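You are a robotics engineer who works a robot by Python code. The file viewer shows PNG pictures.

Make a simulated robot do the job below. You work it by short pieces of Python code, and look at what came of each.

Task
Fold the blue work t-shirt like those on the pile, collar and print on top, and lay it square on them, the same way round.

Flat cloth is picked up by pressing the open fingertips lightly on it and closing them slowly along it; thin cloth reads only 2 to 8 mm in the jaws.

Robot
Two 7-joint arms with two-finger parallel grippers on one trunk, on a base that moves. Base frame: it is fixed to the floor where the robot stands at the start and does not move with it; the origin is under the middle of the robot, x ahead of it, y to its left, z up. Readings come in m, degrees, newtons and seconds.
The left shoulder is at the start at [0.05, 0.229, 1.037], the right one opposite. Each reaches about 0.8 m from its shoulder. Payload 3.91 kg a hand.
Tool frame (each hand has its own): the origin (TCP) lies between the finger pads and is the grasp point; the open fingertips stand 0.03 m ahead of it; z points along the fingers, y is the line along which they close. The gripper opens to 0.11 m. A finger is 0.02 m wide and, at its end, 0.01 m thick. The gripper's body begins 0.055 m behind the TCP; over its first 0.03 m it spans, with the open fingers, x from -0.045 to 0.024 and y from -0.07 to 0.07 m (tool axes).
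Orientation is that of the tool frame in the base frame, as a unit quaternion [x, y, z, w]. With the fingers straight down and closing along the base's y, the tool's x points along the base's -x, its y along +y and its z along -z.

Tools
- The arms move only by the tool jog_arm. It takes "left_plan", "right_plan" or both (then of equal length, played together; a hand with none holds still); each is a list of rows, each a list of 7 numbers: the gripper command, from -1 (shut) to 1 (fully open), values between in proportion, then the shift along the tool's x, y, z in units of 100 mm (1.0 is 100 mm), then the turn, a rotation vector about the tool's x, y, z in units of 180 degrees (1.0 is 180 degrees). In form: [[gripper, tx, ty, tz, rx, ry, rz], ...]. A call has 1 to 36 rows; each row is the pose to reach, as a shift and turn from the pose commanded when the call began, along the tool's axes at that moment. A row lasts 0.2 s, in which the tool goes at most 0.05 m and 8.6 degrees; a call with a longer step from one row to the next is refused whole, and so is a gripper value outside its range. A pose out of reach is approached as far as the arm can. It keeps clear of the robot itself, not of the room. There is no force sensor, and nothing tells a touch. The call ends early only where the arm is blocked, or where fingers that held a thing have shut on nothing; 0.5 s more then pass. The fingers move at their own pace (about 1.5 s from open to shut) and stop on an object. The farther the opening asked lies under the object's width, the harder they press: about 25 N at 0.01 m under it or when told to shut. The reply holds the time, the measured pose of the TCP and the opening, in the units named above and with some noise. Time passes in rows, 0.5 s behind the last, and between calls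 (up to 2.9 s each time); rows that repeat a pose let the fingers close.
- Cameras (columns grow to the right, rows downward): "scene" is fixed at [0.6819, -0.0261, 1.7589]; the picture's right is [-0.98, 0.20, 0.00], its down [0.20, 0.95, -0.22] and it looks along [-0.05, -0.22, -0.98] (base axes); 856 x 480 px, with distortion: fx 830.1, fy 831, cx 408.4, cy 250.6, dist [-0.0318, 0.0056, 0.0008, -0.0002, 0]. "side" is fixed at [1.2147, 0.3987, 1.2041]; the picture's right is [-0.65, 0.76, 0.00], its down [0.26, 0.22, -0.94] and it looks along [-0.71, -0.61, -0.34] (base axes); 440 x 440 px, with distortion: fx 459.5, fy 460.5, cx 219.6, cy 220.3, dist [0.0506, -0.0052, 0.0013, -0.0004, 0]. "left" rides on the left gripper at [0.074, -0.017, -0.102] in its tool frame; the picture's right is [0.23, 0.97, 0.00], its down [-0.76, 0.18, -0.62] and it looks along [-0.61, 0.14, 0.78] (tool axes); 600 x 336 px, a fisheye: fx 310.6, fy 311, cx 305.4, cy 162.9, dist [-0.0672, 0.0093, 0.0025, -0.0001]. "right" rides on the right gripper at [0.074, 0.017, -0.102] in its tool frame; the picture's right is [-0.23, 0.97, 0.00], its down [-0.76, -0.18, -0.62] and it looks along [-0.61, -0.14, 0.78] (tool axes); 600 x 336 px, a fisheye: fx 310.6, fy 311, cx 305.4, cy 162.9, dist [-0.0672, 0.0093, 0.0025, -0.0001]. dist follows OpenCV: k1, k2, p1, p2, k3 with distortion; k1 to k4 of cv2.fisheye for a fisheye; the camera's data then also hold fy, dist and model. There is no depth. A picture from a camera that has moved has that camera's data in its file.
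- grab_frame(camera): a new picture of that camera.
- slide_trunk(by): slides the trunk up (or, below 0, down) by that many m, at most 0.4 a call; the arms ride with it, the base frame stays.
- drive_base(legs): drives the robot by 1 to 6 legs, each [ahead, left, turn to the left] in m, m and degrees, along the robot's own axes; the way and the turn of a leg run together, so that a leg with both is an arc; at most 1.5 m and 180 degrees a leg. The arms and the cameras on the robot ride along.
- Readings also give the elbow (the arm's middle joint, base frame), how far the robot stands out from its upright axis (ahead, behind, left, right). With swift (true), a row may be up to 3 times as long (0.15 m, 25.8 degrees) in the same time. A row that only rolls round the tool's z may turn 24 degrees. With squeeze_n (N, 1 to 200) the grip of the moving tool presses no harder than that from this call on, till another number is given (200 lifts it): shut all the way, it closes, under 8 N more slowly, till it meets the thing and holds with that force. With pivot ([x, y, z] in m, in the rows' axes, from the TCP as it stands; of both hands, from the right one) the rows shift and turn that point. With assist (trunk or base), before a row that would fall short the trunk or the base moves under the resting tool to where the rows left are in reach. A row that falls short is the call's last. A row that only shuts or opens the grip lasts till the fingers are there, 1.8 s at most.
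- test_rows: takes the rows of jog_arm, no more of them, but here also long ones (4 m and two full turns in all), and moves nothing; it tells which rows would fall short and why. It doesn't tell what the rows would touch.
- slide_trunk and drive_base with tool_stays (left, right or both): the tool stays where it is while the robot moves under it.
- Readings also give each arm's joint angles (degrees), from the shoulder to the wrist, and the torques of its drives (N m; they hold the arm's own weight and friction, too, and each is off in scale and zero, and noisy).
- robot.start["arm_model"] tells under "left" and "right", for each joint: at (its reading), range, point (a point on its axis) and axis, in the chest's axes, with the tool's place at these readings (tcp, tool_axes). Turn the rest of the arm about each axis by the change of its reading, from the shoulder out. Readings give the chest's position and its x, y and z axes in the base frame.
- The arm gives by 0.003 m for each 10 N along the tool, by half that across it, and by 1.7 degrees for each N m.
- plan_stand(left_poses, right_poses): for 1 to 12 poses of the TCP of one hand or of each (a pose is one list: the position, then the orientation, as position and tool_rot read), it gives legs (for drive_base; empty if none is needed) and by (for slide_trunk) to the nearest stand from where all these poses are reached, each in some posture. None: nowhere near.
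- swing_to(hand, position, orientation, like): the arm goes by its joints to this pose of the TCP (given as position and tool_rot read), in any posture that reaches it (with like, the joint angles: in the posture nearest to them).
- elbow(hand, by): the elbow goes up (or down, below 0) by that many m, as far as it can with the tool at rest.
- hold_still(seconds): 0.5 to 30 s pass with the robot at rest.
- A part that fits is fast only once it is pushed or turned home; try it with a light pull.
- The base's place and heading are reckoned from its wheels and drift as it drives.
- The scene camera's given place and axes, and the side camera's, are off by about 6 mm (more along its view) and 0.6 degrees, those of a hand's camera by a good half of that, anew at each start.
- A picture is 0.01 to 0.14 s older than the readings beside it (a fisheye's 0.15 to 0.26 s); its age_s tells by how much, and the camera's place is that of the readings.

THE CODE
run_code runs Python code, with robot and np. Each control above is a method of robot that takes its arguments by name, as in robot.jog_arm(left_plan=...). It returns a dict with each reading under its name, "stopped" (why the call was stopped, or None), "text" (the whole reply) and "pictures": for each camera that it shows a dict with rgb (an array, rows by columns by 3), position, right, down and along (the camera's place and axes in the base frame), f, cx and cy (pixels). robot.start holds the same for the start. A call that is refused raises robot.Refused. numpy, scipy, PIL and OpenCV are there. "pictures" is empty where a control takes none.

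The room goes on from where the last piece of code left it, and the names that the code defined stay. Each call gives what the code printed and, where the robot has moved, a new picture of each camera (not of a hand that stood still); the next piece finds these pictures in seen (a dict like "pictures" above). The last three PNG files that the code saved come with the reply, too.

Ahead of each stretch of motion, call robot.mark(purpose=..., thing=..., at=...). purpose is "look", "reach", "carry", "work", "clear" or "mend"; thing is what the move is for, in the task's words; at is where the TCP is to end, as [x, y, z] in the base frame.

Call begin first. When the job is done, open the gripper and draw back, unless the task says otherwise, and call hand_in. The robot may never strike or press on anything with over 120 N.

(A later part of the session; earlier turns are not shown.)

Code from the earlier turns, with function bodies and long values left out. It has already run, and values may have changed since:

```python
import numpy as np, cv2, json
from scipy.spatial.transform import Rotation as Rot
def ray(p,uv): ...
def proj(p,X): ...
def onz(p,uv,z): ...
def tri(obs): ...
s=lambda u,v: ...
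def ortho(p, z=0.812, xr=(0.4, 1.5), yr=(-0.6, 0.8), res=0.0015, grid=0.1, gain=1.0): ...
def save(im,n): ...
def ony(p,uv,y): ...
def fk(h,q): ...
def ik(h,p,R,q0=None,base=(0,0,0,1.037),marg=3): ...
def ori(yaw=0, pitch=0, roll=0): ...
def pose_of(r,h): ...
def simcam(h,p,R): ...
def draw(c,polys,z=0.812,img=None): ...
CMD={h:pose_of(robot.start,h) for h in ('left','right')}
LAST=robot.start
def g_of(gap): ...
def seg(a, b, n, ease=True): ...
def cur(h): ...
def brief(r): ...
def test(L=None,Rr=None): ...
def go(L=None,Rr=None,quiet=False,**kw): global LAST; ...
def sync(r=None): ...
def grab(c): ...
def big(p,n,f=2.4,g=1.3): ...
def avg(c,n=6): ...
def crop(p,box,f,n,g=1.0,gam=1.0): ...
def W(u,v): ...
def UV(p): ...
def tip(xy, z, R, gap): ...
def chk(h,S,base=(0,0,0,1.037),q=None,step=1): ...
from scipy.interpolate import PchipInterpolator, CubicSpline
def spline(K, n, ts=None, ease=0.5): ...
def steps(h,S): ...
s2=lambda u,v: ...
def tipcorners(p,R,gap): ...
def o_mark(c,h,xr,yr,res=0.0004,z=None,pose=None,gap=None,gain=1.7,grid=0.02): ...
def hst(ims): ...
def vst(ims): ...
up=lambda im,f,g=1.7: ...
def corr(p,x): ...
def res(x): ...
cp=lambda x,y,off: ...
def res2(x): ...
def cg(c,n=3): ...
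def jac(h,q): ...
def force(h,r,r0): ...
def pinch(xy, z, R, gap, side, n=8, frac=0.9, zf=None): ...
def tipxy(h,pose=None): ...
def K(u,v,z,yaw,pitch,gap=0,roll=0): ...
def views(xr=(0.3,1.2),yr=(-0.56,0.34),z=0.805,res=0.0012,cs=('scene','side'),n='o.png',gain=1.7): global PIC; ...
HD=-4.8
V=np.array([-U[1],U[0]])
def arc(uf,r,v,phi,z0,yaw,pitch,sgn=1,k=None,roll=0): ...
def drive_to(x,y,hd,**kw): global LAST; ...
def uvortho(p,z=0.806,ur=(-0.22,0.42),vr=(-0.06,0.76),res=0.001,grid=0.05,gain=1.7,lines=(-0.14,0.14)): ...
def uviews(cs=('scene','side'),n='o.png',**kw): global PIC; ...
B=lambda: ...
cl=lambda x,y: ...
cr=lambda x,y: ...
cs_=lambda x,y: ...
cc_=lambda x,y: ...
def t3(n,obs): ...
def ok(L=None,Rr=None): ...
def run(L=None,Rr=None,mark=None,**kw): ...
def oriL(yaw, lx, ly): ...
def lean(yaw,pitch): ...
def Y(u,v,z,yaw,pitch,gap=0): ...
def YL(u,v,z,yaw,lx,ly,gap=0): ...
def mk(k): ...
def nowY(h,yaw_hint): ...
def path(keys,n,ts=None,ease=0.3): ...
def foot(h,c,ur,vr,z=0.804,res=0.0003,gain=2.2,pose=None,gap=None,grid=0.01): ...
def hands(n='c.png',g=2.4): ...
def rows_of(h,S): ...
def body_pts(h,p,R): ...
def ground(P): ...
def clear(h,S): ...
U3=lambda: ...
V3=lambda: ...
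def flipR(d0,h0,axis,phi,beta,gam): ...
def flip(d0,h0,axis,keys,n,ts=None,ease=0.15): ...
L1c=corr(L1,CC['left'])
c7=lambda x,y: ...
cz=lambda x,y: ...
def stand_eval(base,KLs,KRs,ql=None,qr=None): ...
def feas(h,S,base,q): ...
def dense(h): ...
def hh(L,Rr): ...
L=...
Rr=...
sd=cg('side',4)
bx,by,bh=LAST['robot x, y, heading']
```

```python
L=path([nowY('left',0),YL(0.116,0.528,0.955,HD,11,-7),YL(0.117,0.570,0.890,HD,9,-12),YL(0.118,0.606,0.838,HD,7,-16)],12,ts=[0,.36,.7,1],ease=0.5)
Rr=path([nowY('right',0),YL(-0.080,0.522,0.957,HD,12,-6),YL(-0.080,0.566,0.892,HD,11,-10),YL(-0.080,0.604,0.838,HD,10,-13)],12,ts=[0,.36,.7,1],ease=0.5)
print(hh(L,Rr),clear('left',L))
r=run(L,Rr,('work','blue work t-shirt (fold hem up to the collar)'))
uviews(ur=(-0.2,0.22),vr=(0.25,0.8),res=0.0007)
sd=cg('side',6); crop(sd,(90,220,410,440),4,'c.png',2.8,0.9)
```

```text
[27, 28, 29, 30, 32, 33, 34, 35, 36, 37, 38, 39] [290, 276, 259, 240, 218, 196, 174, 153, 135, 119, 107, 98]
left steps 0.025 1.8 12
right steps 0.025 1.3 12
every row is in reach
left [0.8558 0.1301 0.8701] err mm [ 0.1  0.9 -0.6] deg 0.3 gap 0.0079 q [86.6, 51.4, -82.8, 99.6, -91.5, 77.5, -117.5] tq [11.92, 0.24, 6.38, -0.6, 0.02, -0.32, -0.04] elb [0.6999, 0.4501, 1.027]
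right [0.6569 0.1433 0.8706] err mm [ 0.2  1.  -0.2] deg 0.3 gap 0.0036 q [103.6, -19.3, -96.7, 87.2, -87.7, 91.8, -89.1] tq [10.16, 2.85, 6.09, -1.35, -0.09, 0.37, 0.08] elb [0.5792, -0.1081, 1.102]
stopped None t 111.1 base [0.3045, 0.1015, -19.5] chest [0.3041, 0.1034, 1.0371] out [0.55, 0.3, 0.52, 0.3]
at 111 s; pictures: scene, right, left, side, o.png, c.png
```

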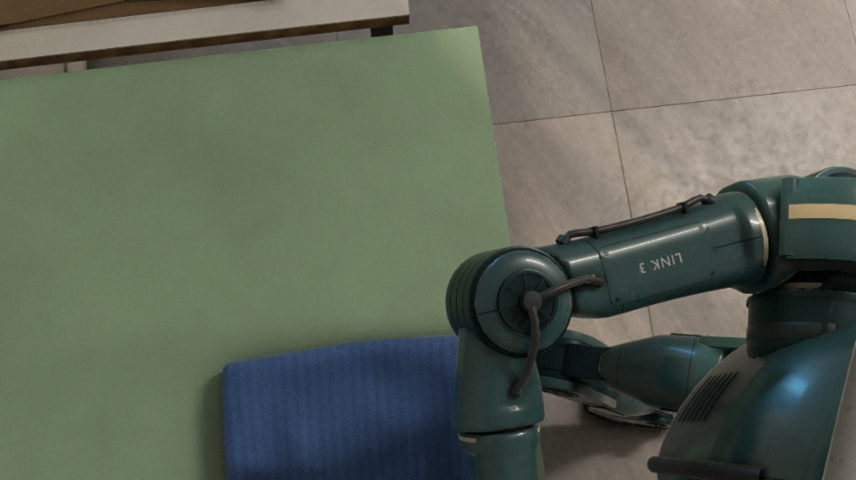

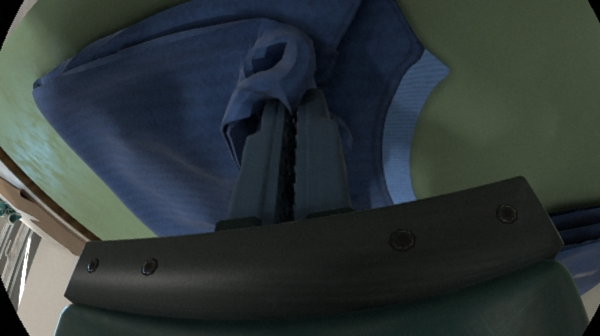

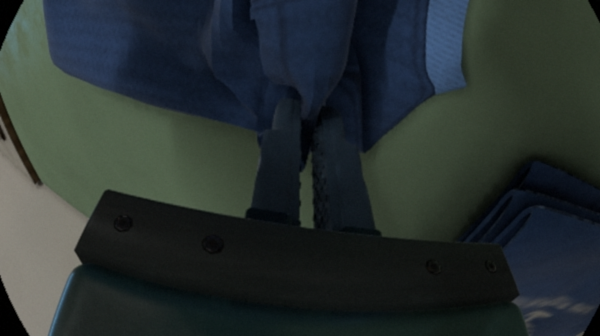

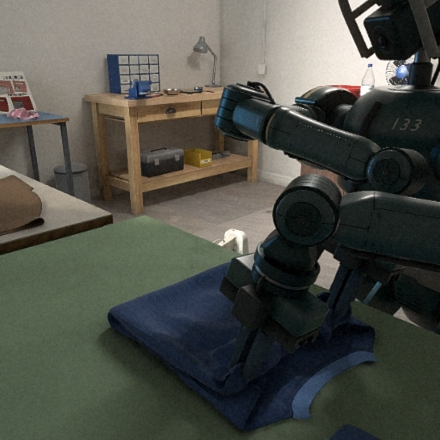

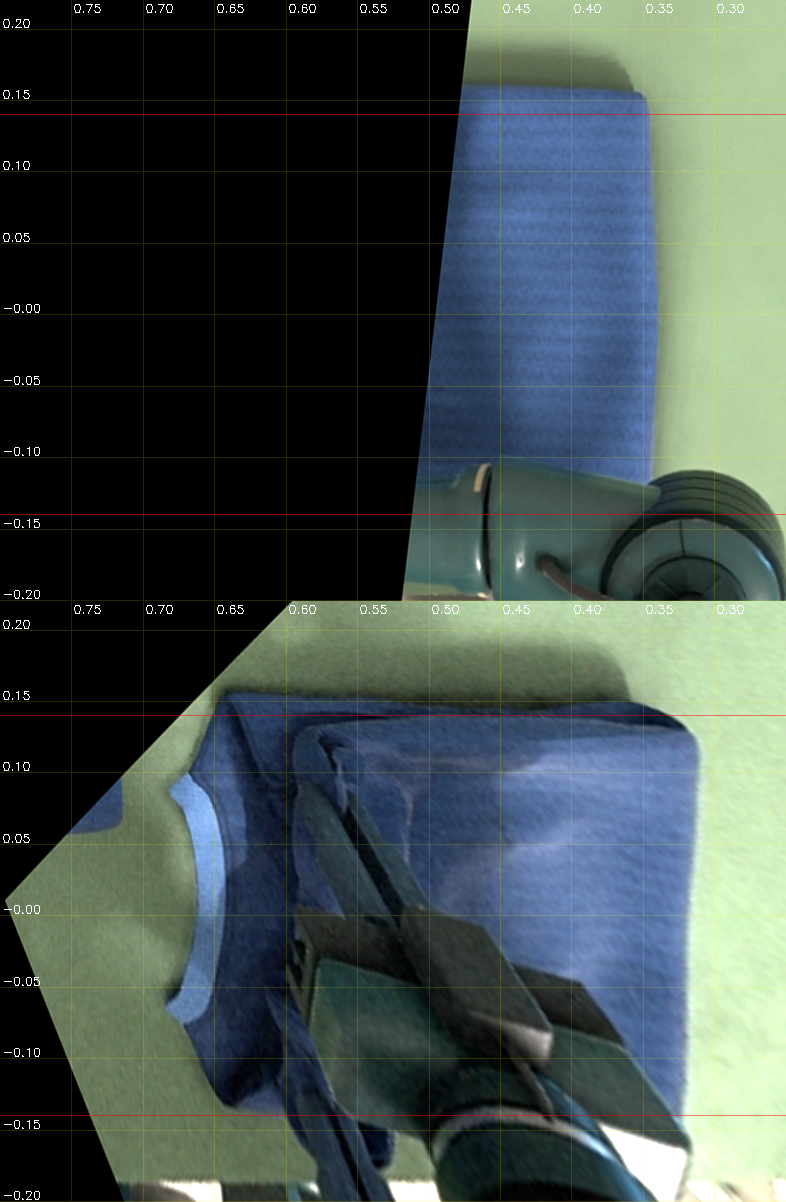

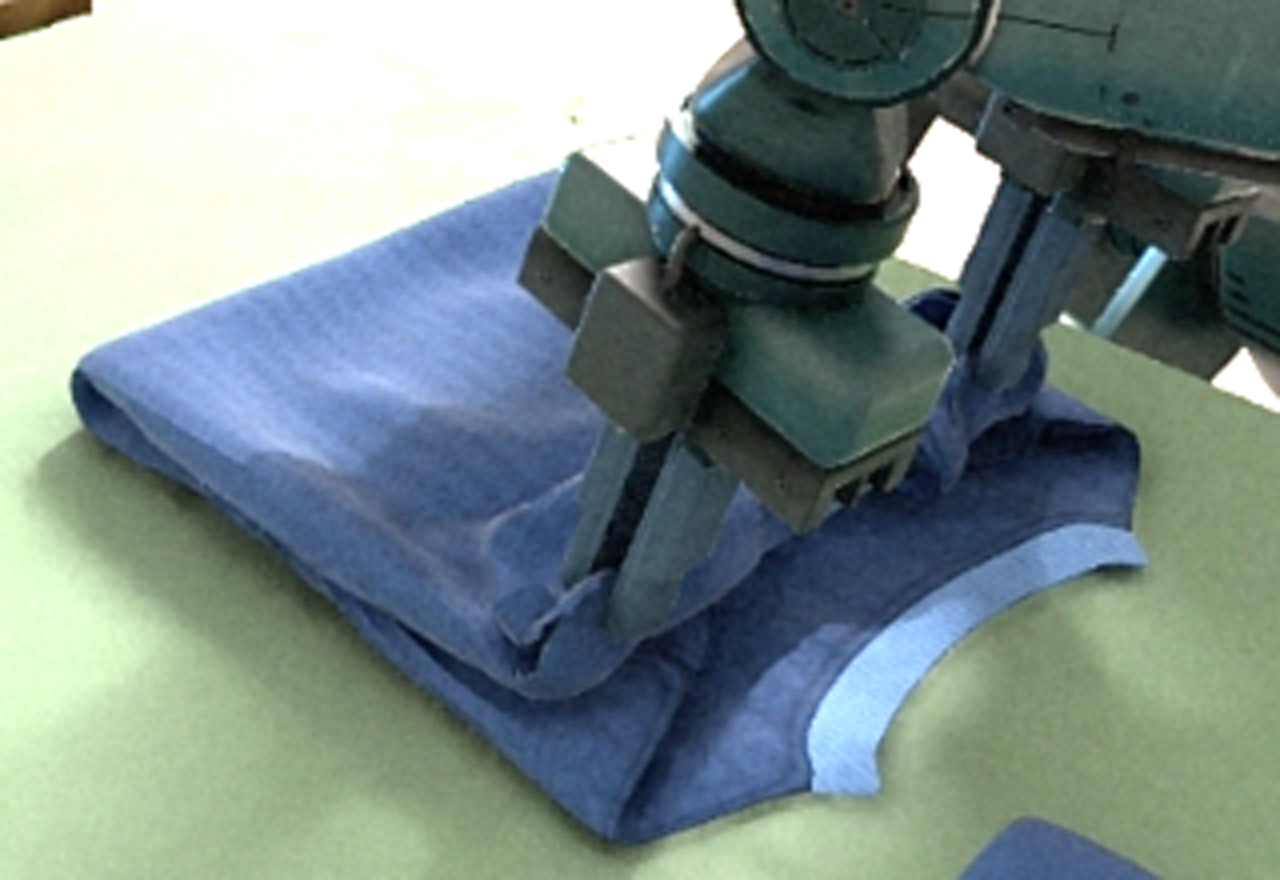

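```python
def pair(cx,cy,z,az,ln,half=0.108,rev=(0,0),gap=0,dv=(0,0)):
    # two hands on one edge; az = direction the fingers lean to (= way the print faces); ln = lean; z = fingertip centre
    f=np.array([np.cos(np.radians(az)),np.sin(np.radians(az))]); e=np.array([-f[1],f[0]]); out=[]
    for k,sg in enumerate((1,-1)):
        R=oriL(az+90+180*rev[k],*(ln*f+dv[k]*e)); c=np.r_[np.array([cx,cy])+sg*half*e,z]
        out.append((c-0.03*R[:,2],R,g_of(gap)))
    return out
def pairpath(keys,n,ts=None,ease=0.3,**kw):
    A=np.array(keys,float); ts=np.linspace(0,1,len(A)) if ts is None else np.array(ts,float)/ts[-1]; f=PchipInterpolator(ts,A); L=[];Rr=[]
    for i in range(1,n+1):
        t=i/n; t=min((1-ease)*t+ease*(0.5-0.5*np.cos(np.pi*t)),1); k=f(t)
        a,b=pair(*k[:5],dv=k[5:7],**kw); L.append(a); Rr.append(b)
    return L,Rr
def sim(h,S,base,q,show=4,tag=''):
    Rb=Rot.from_euler('z',base[2],degrees=True).as_matrix(); o=np.array([base[0],base[1],base[3]]); ym=-9; bad=0
    for i,(p,R,g) in enumerate(S):
        q,e,a=ik(h,p,R,q,base,marg=1); el=Rb@fk(h,q)[2][3]+o; ym=max(ym,el[1]); bad=max(bad,e+a*0.002)
        if show and (i%show==show-1 or i==len(S)-1): print('   ',tag,h[0],i,np.round(q).astype(int),'%.3f %.0f'%(e,a),'elbow',el.round(2))
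    return q,round(bad,3),round(ym,3)
c0=W(0.006,0.378); Bb=B()
for rev in ((0,0),(1,1)):
    print('rev',rev)
    lift=[(*c0,0.803,HD-90,-4,10,8),(c0[0]+0.01,c0[1]+0.015,0.95,HD-80,15,5,8),(c0[0]+0.025,c0[1]+0.03,1.08,HD-58,35,0,6),(0.77,-0.07,1.18,-40,52,-3,5),(0.785,-0.065,1.21,-19.5,62,-5,5)]
    L,Rr=pairpath(lift,16,rev=rev); g0=pair(*lift[0][:5],dv=lift[0][5:7],rev=rev)
    print(hh([g0[0]]+L,[g0[1]]+Rr))
    for h,S,g in(('left',L,g0[0]),('right',Rr,g0[1])):
        q=np.array(LAST[h+'_joint angles']); q[6]+=180*rev[0]
        q=sim(h,[g]+S,Bb,q,show=4)[0]
        Cb=(0.40,0.20,8,1.037)
        lay=[(0.40+0.51*0.99,0.20+0.07,1.21,8,62,-5,5),(1.16,0.395,1.19,0,75,0,5),(1.02,0.395,1.02,0,60,0,5),(0.88,0.395,0.875,0,40,0,5)]
        S2=pairpath(lay,12,rev=rev)[0 if h=='left' else 1]
        print(sim(h,S2,Cb,q,show=4,tag='C')[1:])
```

```text
rev (0, 0)
[46, 49, 51, 55, 58, 60, 62, 63, 65, 66, 67, 68, 69, 69, 70, 70, 71]
     l 3 [  95    9  -84   65  -93   89 -103] 0.000 0 elbow [0.73 0.23 1.07]
     l 7 [102  27 -71  81 -87  87 -83] 0.000 0 elbow [0.73 0.33 1.1 ]
     l 11 [112  36 -66  95 -98  84 -51] 0.000 0 elbow [0.71 0.38 1.14]
     l 15 [ 118   35  -68  105 -112   92  -26] 0.000 0 elbow [0.7  0.38 1.17]
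     l 16 [ 119   35  -69  107 -114   94  -22] 0.000 0 elbow [0.7  0.38 1.17]
    C l 3 [ 105   22  -74   48 -120   45  -65] 0.000 0 elbow [0.68 0.57 1.12]
    C l 7 [  94   51  -79  101 -127   61  -40] 0.000 0 elbow [0.59 0.69 1.05]
    C l 11 [  86   64  -84  123 -122   68  -34] 0.000 0 elbow [0.53 0.72 1.03]
(np.float64(0.0), np.float64(0.722))
     r 3 [ 110   28  -95  121  -82   90 -108] 0.000 0 elbow [ 0.48 -0.34  1.13]
     r 7 [ 127   20  -89  109  -78  109 -134] 0.000 0 elbow [ 0.47 -0.29  1.22]
     r 11 [ 144   25  -96  106  -90   99 -171] 0.004 2 elbow [ 0.4  -0.3   1.27]
     r 15 [ 169   24 -130  114  -97   54 -171] 0.017 10 elbow [ 0.3  -0.26  1.32]
     r 16 [ 169   24 -133  114 -101   48 -171] 0.017 10 elbow [ 0.3  -0.26  1.32]
    C r 3 [ 134   -9 -146   55 -106   35 -171] 0.015 8 elbow [0.7  0.07 1.24]
    C r 7 [ 144   -9 -143   91  -98   41 -158] 0.000 0 elbow [0.66 0.07 1.27]
    C r 11 [ 141  -11 -137  109  -95   41 -145] 0.000 0 elbow [0.67 0.08 1.26]
(np.float64(0.03), np.float64(0.078))
rev (1, 1)
[46, 49, 51, 54, 58, 61, 63, 64, 66, 67, 67, 68, 69, 69, 70, 70, 71]
     l 3 [ 95   9 -84  65 -93  89  77] 0.000 0 elbow [0.73 0.23 1.07]
     l 7 [102  27 -71  81 -87  87  97] 0.000 0 elbow [0.73 0.33 1.1 ]
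     l 11 [112  36 -66  95 -98  84 129] 0.000 0 elbow [0.71 0.38 1.14]
     l 15 [ 118   35  -68  105 -112   92  154] 0.000 0 elbow [0.7  0.38 1.17]
     l 16 [ 119   35  -69  107 -114   94  158] 0.000 0 elbow [0.7  0.38 1.17]
    C l 3 [ 105   22  -74   48 -120   45  115] 0.000 0 elbow [0.68 0.57 1.12]
    C l 7 [  94   51  -79  101 -127   61  140] 0.000 0 elbow [0.6  0.69 1.05]
    C l 11 [  86   64  -84  123 -122   68  146] 0.000 0 elbow [0.53 0.72 1.03]
(np.float64(0.0), np.float64(0.722))
     r 3 [110  28 -95 121 -82  90  72] 0.000 0 elbow [ 0.48 -0.34  1.13]
     r 7 [127  20 -89 109 -78 109  45] 0.000 0 elbow [ 0.47 -0.29  1.22]
     r 11 [136  26 -87 105 -95 106   6] 0.000 0 elbow [ 0.42 -0.31  1.24]
     r 15 [ 133   35  -85  106 -105   88  -15] 0.000 0 elbow [ 0.4  -0.34  1.22]
     r 16 [ 131   36  -84  106 -106   84  -18] 0.000 0 elbow [ 0.4  -0.35  1.21]
    C r 3 [ 115   -3  -96   39 -128   56  -26] 0.000 0 elbow [0.75 0.06 1.17]
    C r 7 [ 110   12  -99   91 -129   79    4] 0.000 0 elbow [ 0.77 -0.03  1.14]
    C r 11 [ 102   12 -100  109 -122   86   19] 0.000 0 elbow [ 0.79 -0.02  1.1 ]
(np.float64(0.0), np.float64(0.056))
at 111 s; pictures: none, as the robot has not moved
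```

```python
L=path([nowY('left',0),YL(0.118,0.592,0.846,HD,7,-6,0.03),YL(0.116,0.568,0.852,HD,7,10,0.056),YL(0.114,0.562,0.830,HD,7,16,0.06),YL(0.114,0.625,0.826,HD,7,18,0.06),YL(0.114,0.685,0.824,HD,7,18,0.055),YL(0.114,0.70,0.865,HD,7,14,0.05)],24,ts=[0,.13,.28,.42,.64,.86,1],ease=0.2)
Rr=path([nowY('right',0),YL(-0.080,0.590,0.848,HD,10,-4,0.03),YL(-0.082,0.566,0.856,HD,10,10,0.056),YL(-0.083,0.560,0.832,HD,10,16,0.06),YL(-0.083,0.623,0.828,HD,10,18,0.06),YL(-0.083,0.683,0.826,HD,10,19,0.055),YL(-0.083,0.695,0.867,HD,10,18,0.05)],24,ts=[0,.13,.28,.42,.64,.86,1],ease=0.2)
print(hh(L,Rr),clear('left',L)); print(sim('left',L,B(),LAST['left_joint angles'],show=0)[1:])
r=run(L,Rr,('work','blue work t-shirt (let go and smooth the hem)'))
if r:
    uviews(ur=(-0.2,0.22),vr=(0.25,0.8),res=0.0007)
    sd=cg('side',6); crop(sd,(90,220,410,440),4,'c.png',2.8,0.9)
```

```text
[39, 39, 39, 40, 39, 40, 40, 40, 40, 40, 40, 40, 40, 40, 40, 40, 39, 39, 39, 39, 39, 39, 39, 39] [104, 111, 117, 123, 128, 126, 125, 119, 108, 99, 96, 95, 93, 93, 92, 91, 91, 90, 89, 89, 92, 103, 116, 128]
(np.float64(0.0), np.float64(0.441))
left steps 0.017 5.1 24
right steps 0.017 4.4 24
every row is in reach
left [0.8594 0.2086 0.9039] err mm [-0.2  0.8  0.2] deg 0.4 gap 0.0496 q [100.0, 47.8, -93.7, 96.4, -94.6, 103.0, -118.3] tq [12.42, -1.51, 5.7, -1.47, -0.24, 0.16, -0.02] elb [0.706, 0.4339, 1.0689]
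right [0.6616 0.2182 0.9084] err mm [0.3 0.9 0.6] deg 0.3 gap 0.0516 q [98.2, -14.2, -86.3, 89.7, -90.5, 73.1, -89.2] tq [10.44, 1.54, 6.4, -0.88, -0.13, -0.14, 0.13] elb [0.5829, -0.1371, 1.075]
stopped None t 116.7 base [0.3045, 0.1015, -19.5] chest [0.3041, 0.103, 1.0315] out [0.54, 0.3, 0.51, 0.3]
at 117 s; pictures: scene, right, left, side, o.png, c.png
```

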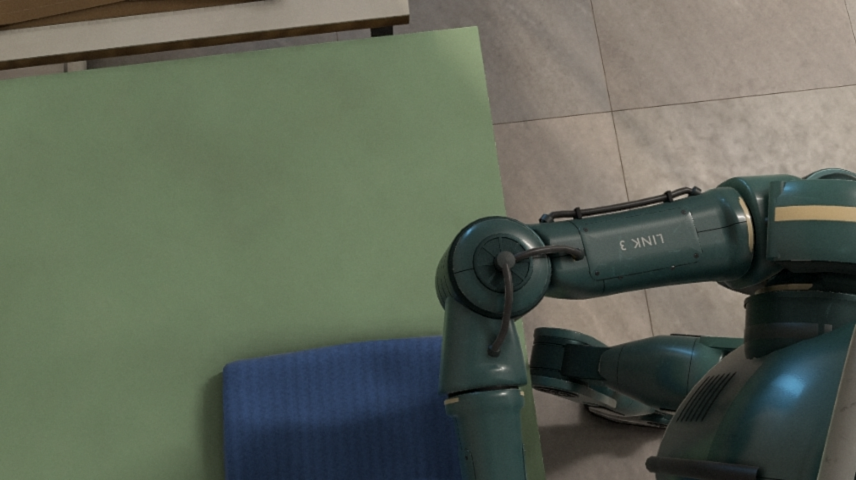

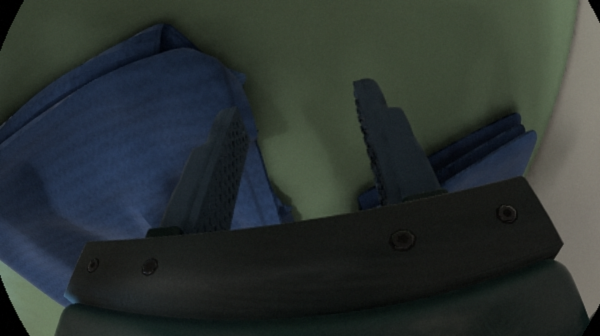

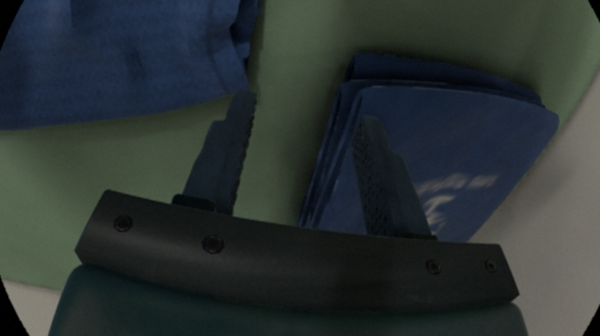

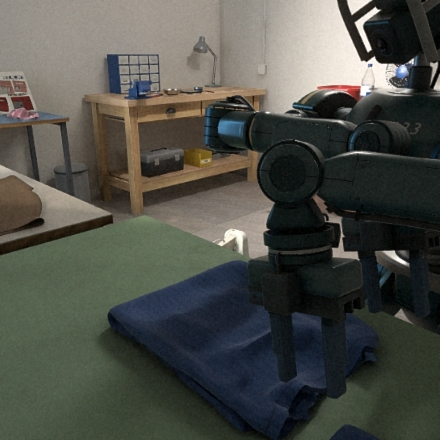

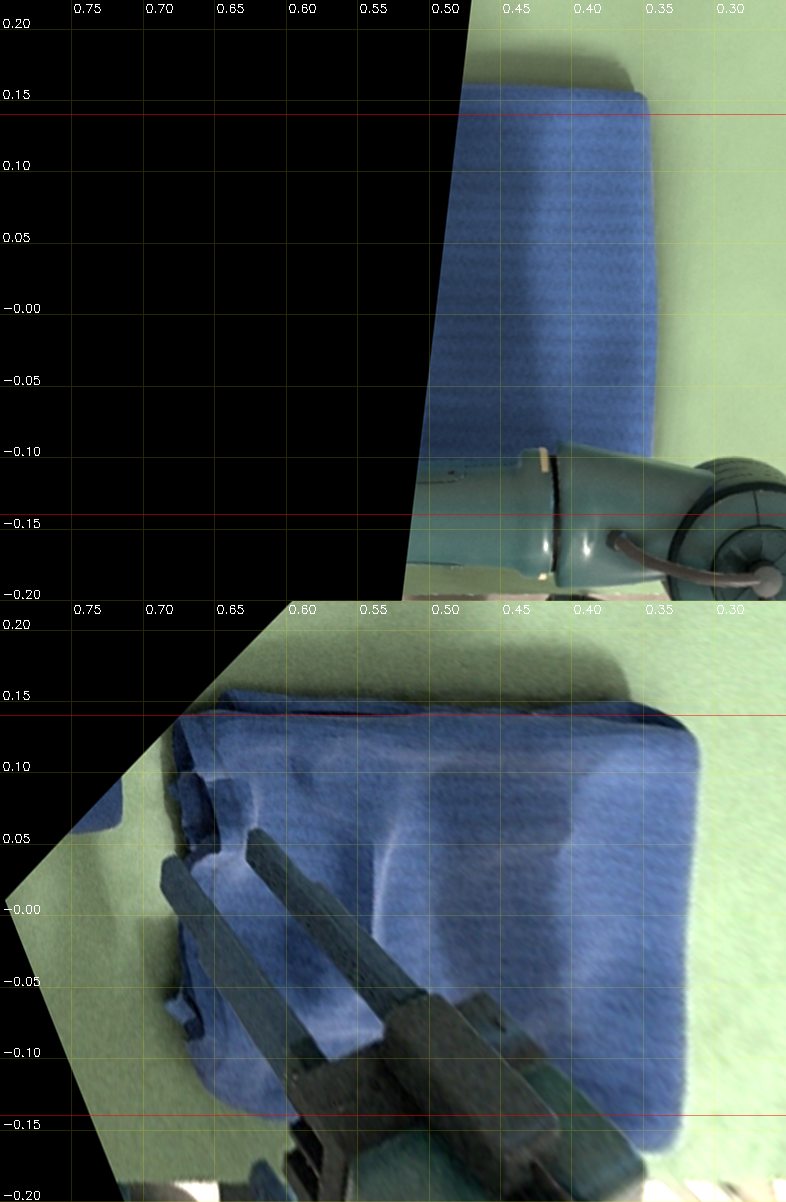

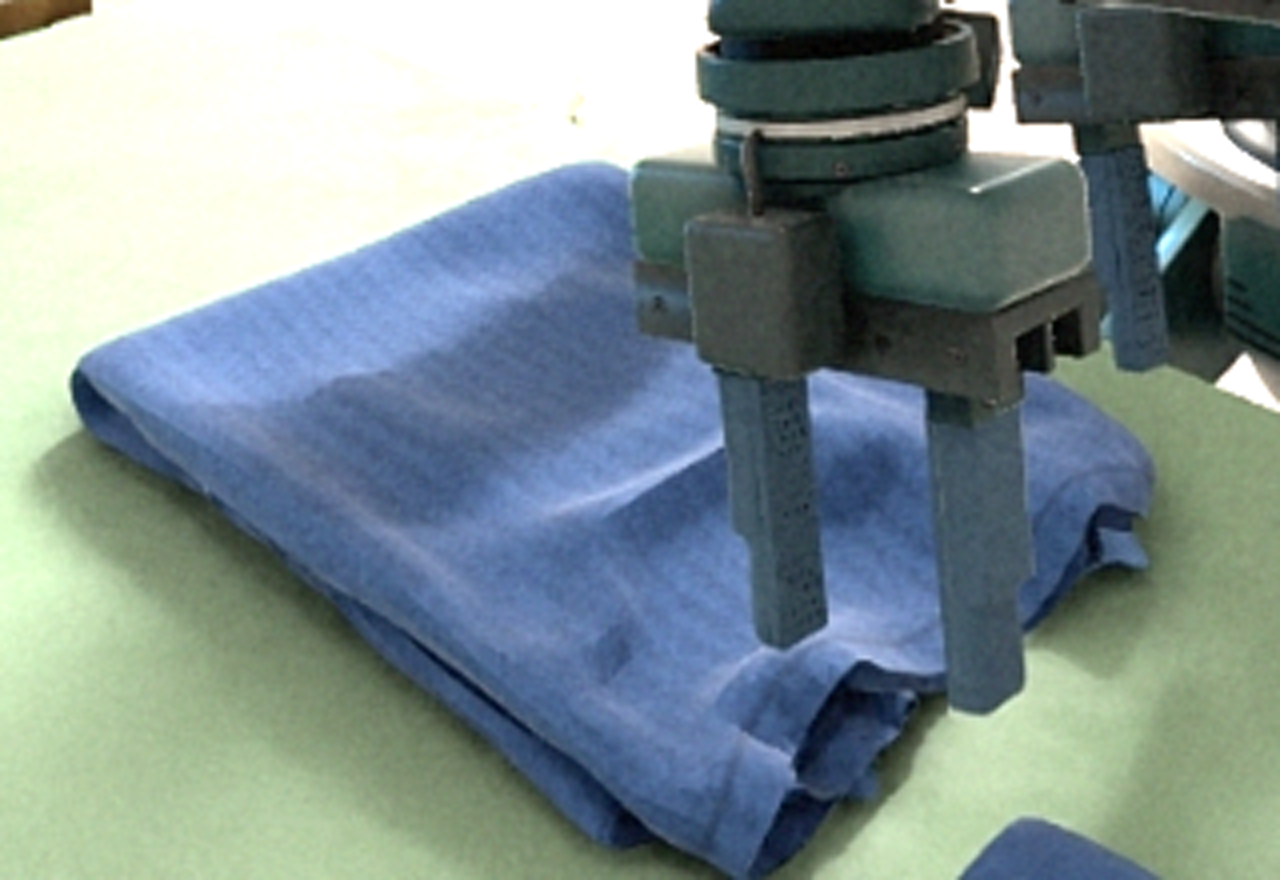

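```python
l=cg('left',4); r_=cg('right',4); LP=l
save(hst([ortho(l,z=0.848,xr=(0.78,1.28),yr=(0.18,0.62),res=0.0007,gain=2.6,grid=0.05),ortho(L1c,z=0.848,xr=(0.78,1.28),yr=(0.18,0.62),res=0.0007,gain=2.2,grid=0.05)]),'o.png')
T=tipcorners(*pose_of(LAST,'left'),LAST['left_finger_gap'])+tipcorners(*pose_of(LAST,'right'),LAST['right_finger_gap'])
im=up(sd['rgb'][280:410,260:440],7,2.8)
for q in T:
    uv=(proj(sd,q)-[260,280]+.5)*7-.5; cv2.polylines(im,[uv.round().astype(np.int32)],True,(255,0,0),1)
save(im,'c.png')
crop(l,(280,30,580,250),4,'c2.png',2.8)
```

```text
at 117 s; pictures: o.png, c.png, c2.png
```

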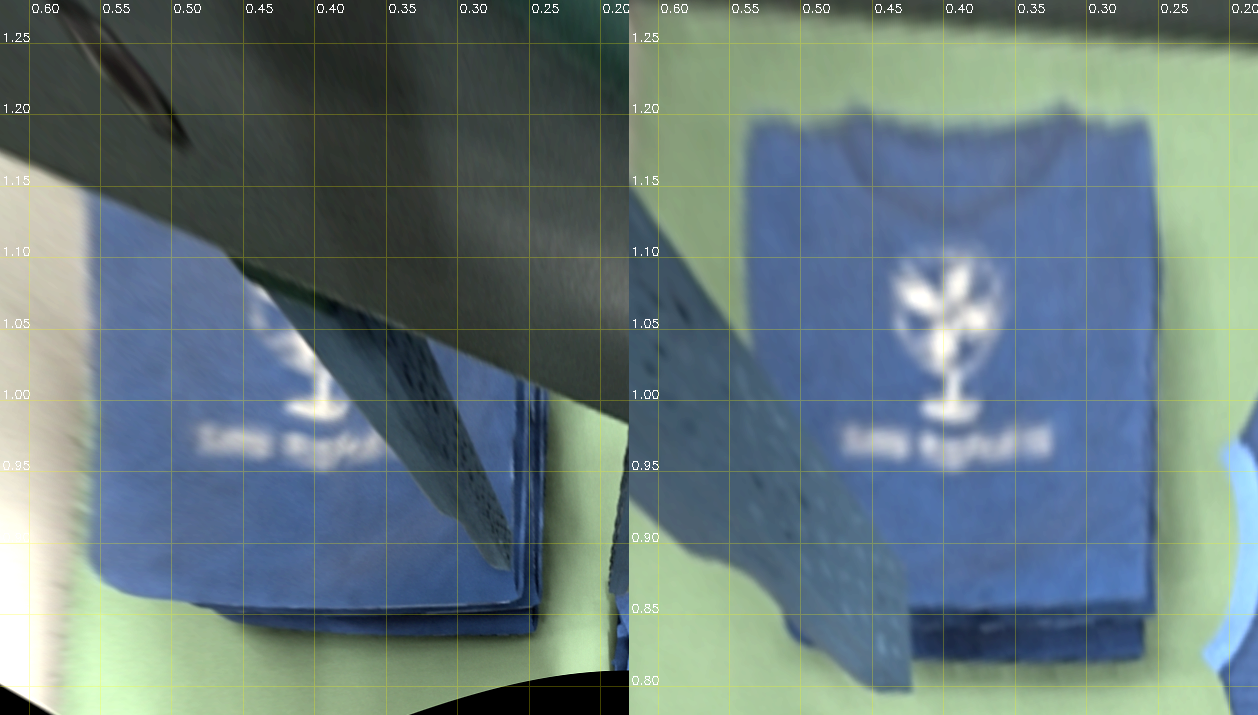

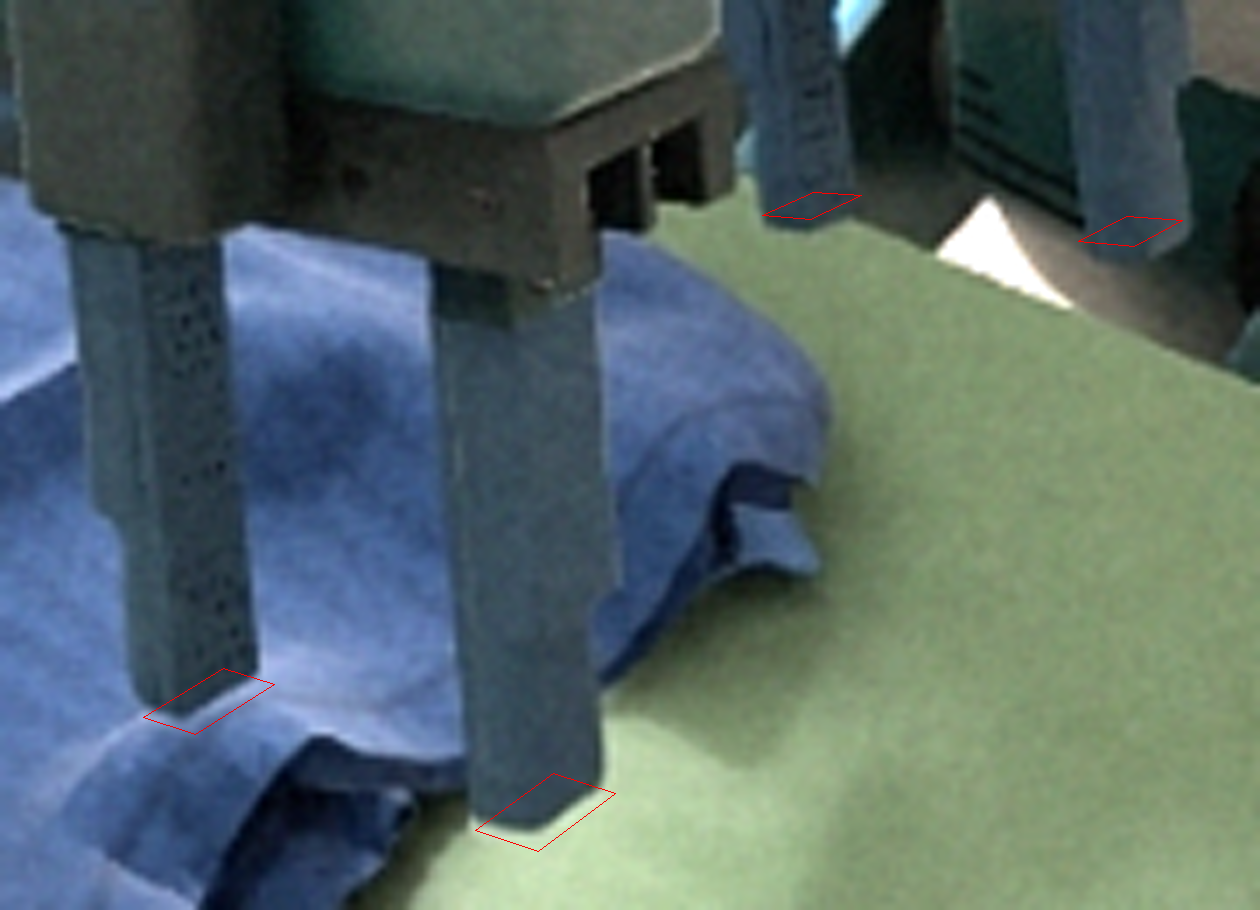

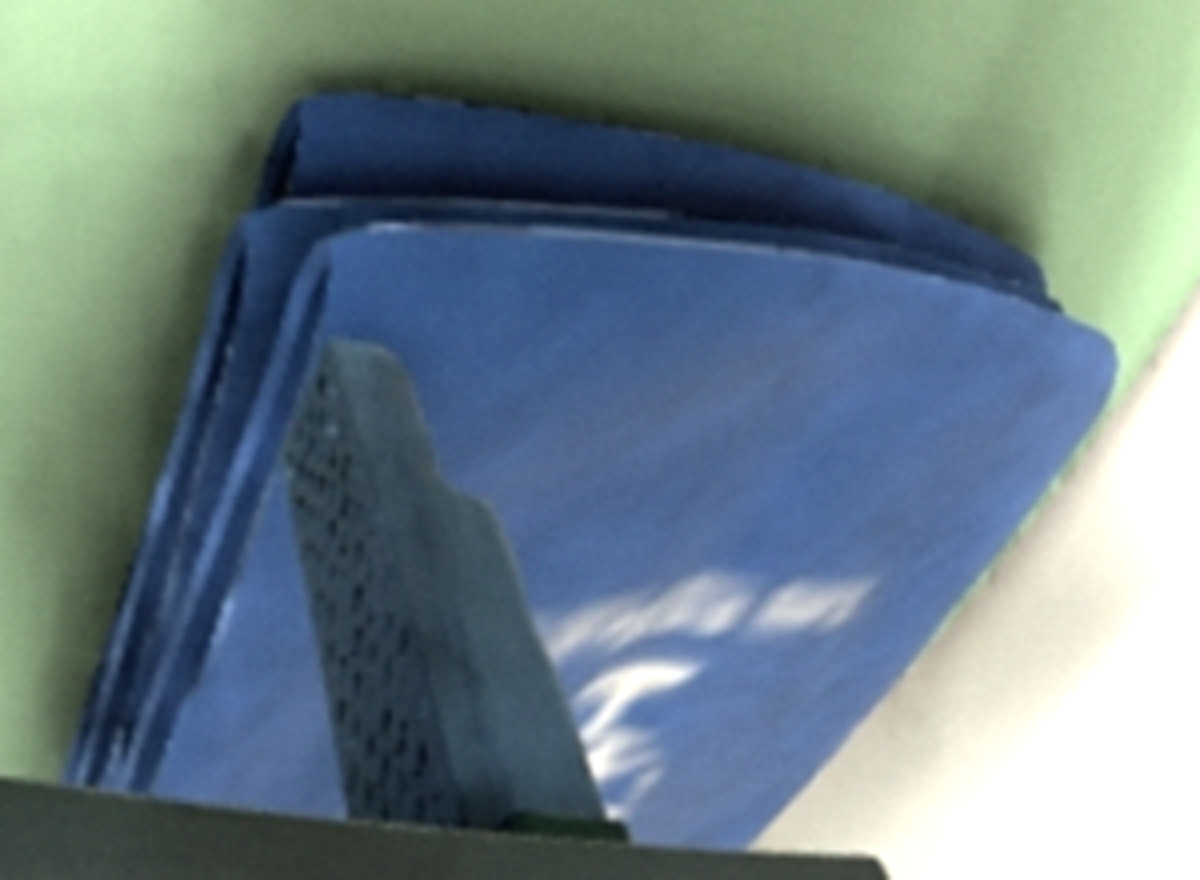

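```python
L=path([nowY('left',0),YL(0.116,0.53,0.895,HD+90,8,2,0.05),YL(0.115,0.362,0.848,HD+180,10,3,0.052)],24,ease=0.1)
Rr=path([nowY('right',0),YL(-0.098,0.53,0.895,HD-90,10,6,0.05),YL(-0.100,0.362,0.851,HD-180,9,3,0.052)],24,ease=0.1)
print(hh(L,Rr),clear('left',L)); print(sim('left',L,B(),LAST['left_joint angles'],show=12)[1:],sim('right',Rr,B(),LAST['right_joint angles'],show=12)[1:])
if min(hh(L,Rr))>20:
    r=run(L,Rr,('reach','blue work t-shirt (folded edge)'))
    if r:
        l=cg('left'); r_=cg('right')
        save(hst([foot('left',l,(0.02,0.22),(0.27,0.47),z=0.815),foot('right',r_,(-0.19,0.01),(0.27,0.47),z=0.815)]),'o.png')
        sd=cg('side',6); crop(sd,(90,220,410,440),4,'c.png',2.8,0.9)
```

```text
[40, 44, 51, 59, 69, 66, 62, 61, 62, 65, 68, 74, 69, 66, 63, 63, 65, 55, 47, 41, 38, 38, 41, 47] [131, 133, 151, 157, 162, 166, 167, 168, 169, 170, 170, 170, 170, 169, 166, 163, 159, 154, 149, 144, 138, 132, 126, 120]
     l 11 [ 99  27 -88  84 -91  97 -19] 0.000 0 elbow [0.73 0.32 1.08]
     l 23 [ 94  -6 -90  48 -97  92  69] 0.000 0 elbow [0.7  0.15 1.06]
     r 11 [105   9 -87 111 -83  82  -1] 0.000 0 elbow [ 0.55 -0.26  1.11]
     r 23 [104  39 -96 125 -87  80  72] 0.000 0 elbow [ 0.45 -0.38  1.09]
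(np.float64(0.0), np.float64(0.426)) (np.float64(0.0), np.float64(-0.146))
left steps 0.015 7.9 24
right steps 0.015 7.9 24
every row is in reach
left [ 0.8303 -0.1234  0.8819] err mm [-0.4  0.1  0.3] deg 0.1 gap 0.0526 q [94.6, -6.5, -90.4, 48.3, -96.4, 92.5, 69.1] tq [15.04, 0.6, 4.39, -0.66, -0.2, -0.06, -0.1] elb [0.697, 0.1499, 1.0552]
right [ 0.6167 -0.1047  0.8847] err mm [-0.3  0.8  0.3] deg 0.1 gap 0.0516 q [103.2, 39.1, -95.4, 125.7, -87.2, 80.2, 72.1] tq [10.27, -0.84, 5.76, -1.33, -0.11, 0.06, 0.12] elb [0.449, -0.3811, 1.0871]
stopped None t 122.1 base [0.3045, 0.1015, -19.5] chest [0.3042, 0.103, 1.031] out [0.64, 0.3, 0.3, 0.47]
at 122 s; pictures: scene, right, left, side, o.png, c.png
```

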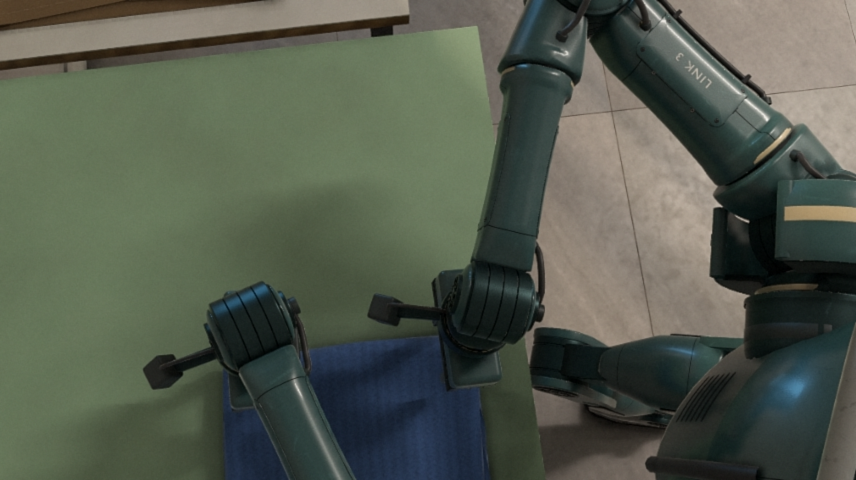

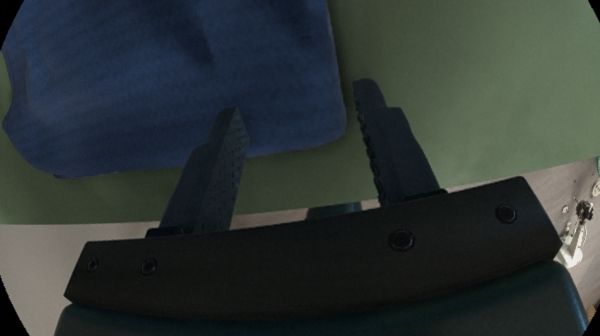

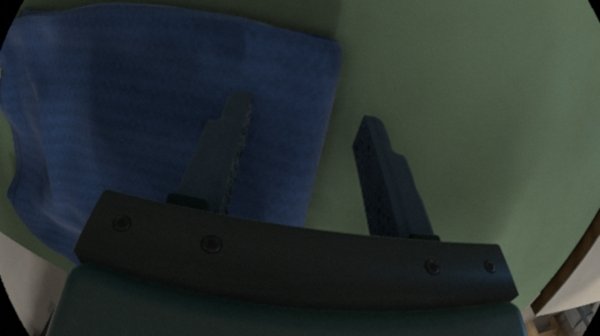

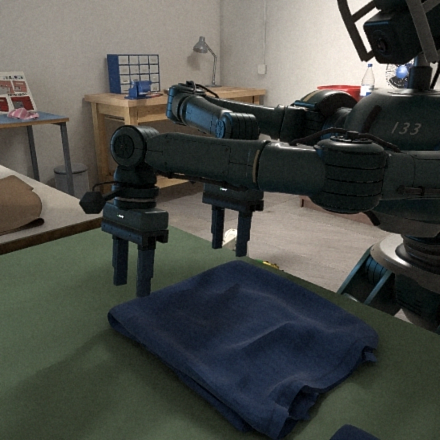

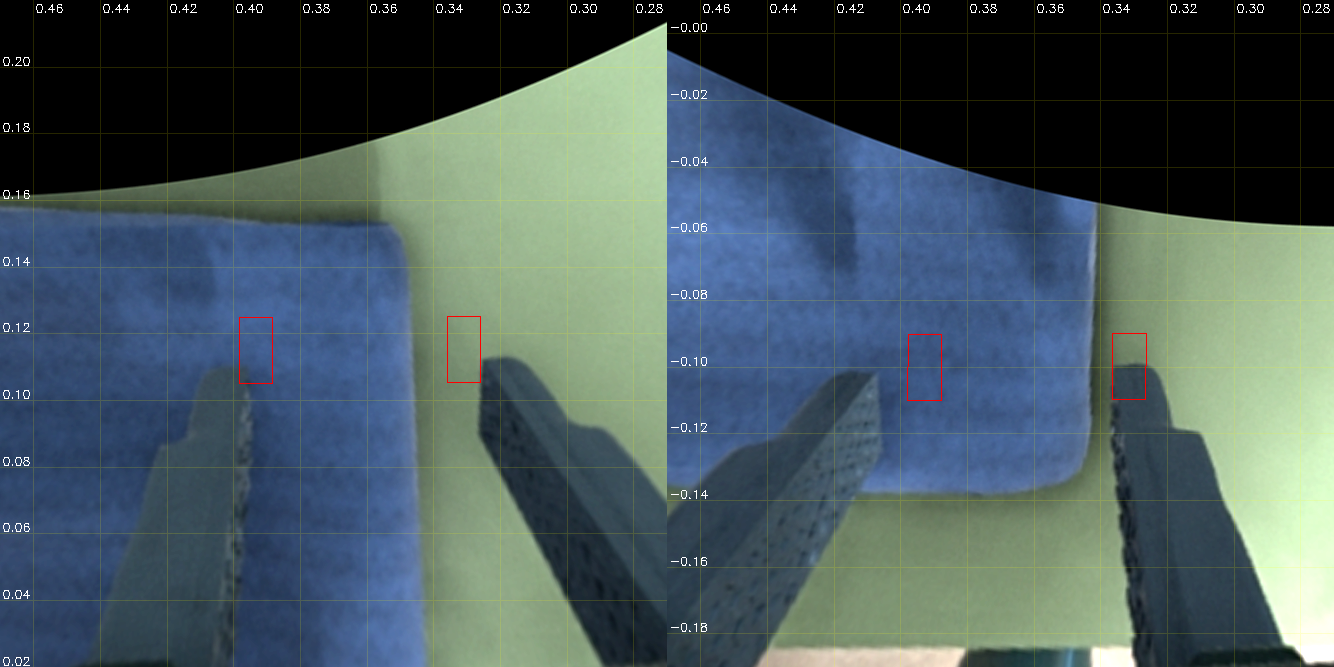

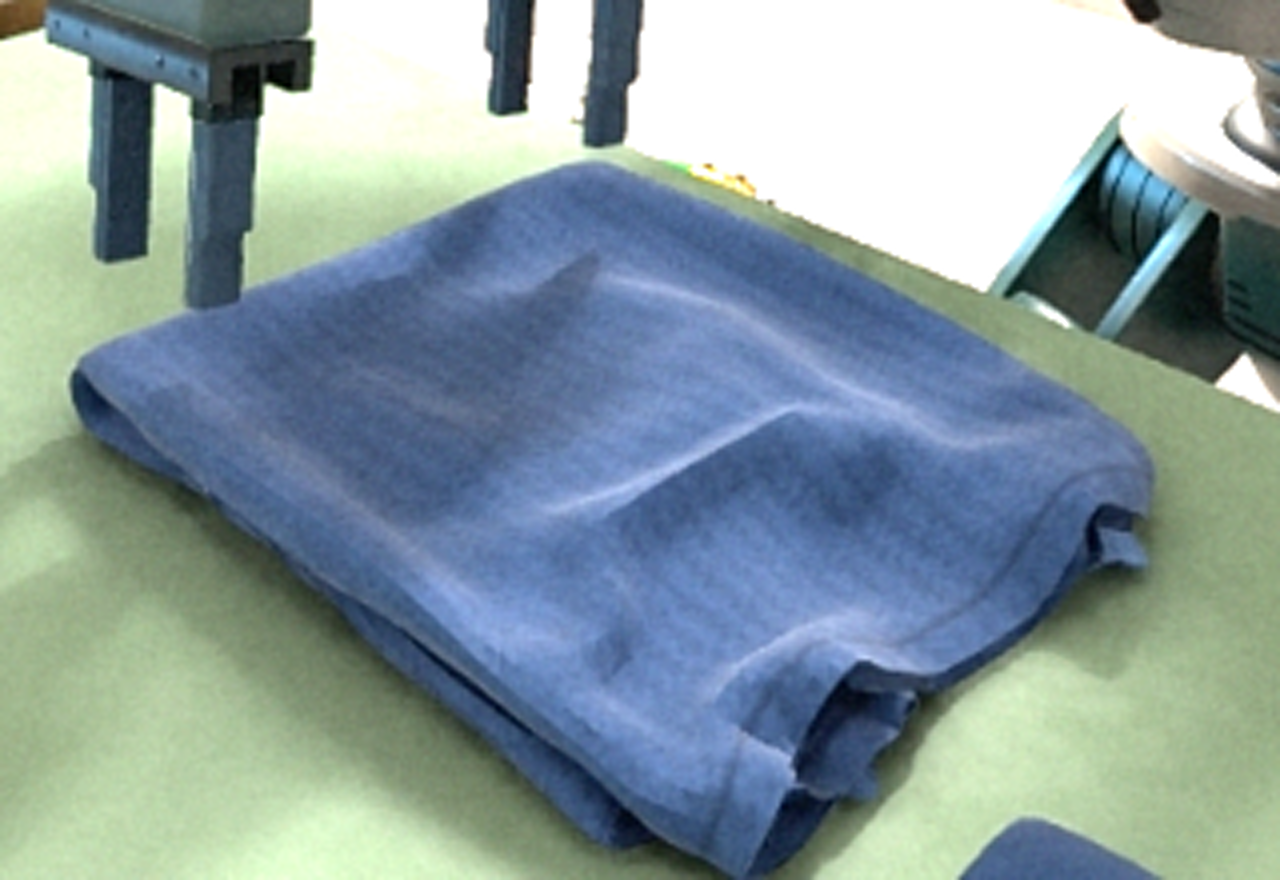

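```python
r0=LAST
gL=(0.116,0.364); gR=(-0.100,0.361)
kl=YL(*gL,0.800,HD+180,10,3,0.052); kr=YL(*gR,0.803,HD-180,9,3,0.052)
L=path([nowY('left',175),kl],6,ease=0.8); Rr=path([nowY('right',-185),kr],6,ease=0.8)
r=run(L,Rr,('reach','blue work t-shirt (folded edge)'))
print(force('left',r,r0),force('right',r,r0)); hands()
sd=cg('side',6); crop(sd,(90,220,290,350),6,'c2.png',2.8,0.9)
```

```text
left steps 0.011 0.0 6
right steps 0.011 0.0 6
every row is in reach
left [ 0.8314 -0.1215  0.8368] err mm [-0.4  0.   3.2] deg 0.3 gap 0.0526 q [90.3, -6.1, -92.8, 48.9, -98.6, 88.4, 69.9] tq [12.0, -0.57, 2.83, -1.01, 0.06, -0.1, -0.05] elb [0.6982, 0.1509, 1.0317]
right [ 0.6168 -0.1055  0.8396] err mm [-0.1  1.   3.2] deg 0.4 gap 0.0515 q [97.7, 39.1, -99.2, 126.2, -95.1, 76.5, 73.2] tq [8.5, -0.19, 3.85, -0.32, -0.08, 0.07, 0.06] elb [0.4529, -0.3829, 1.062]
stopped None t 123.7 base [0.3044, 0.1015, -19.5] chest [0.3033, 0.1034, 1.0313] out [0.64, 0.3, 0.3, 0.47]
[-1.   1.7  6.5] [2.1 2.2 4.2]
at 124 s; pictures: scene, right, left, side, c.png, c2.png
```

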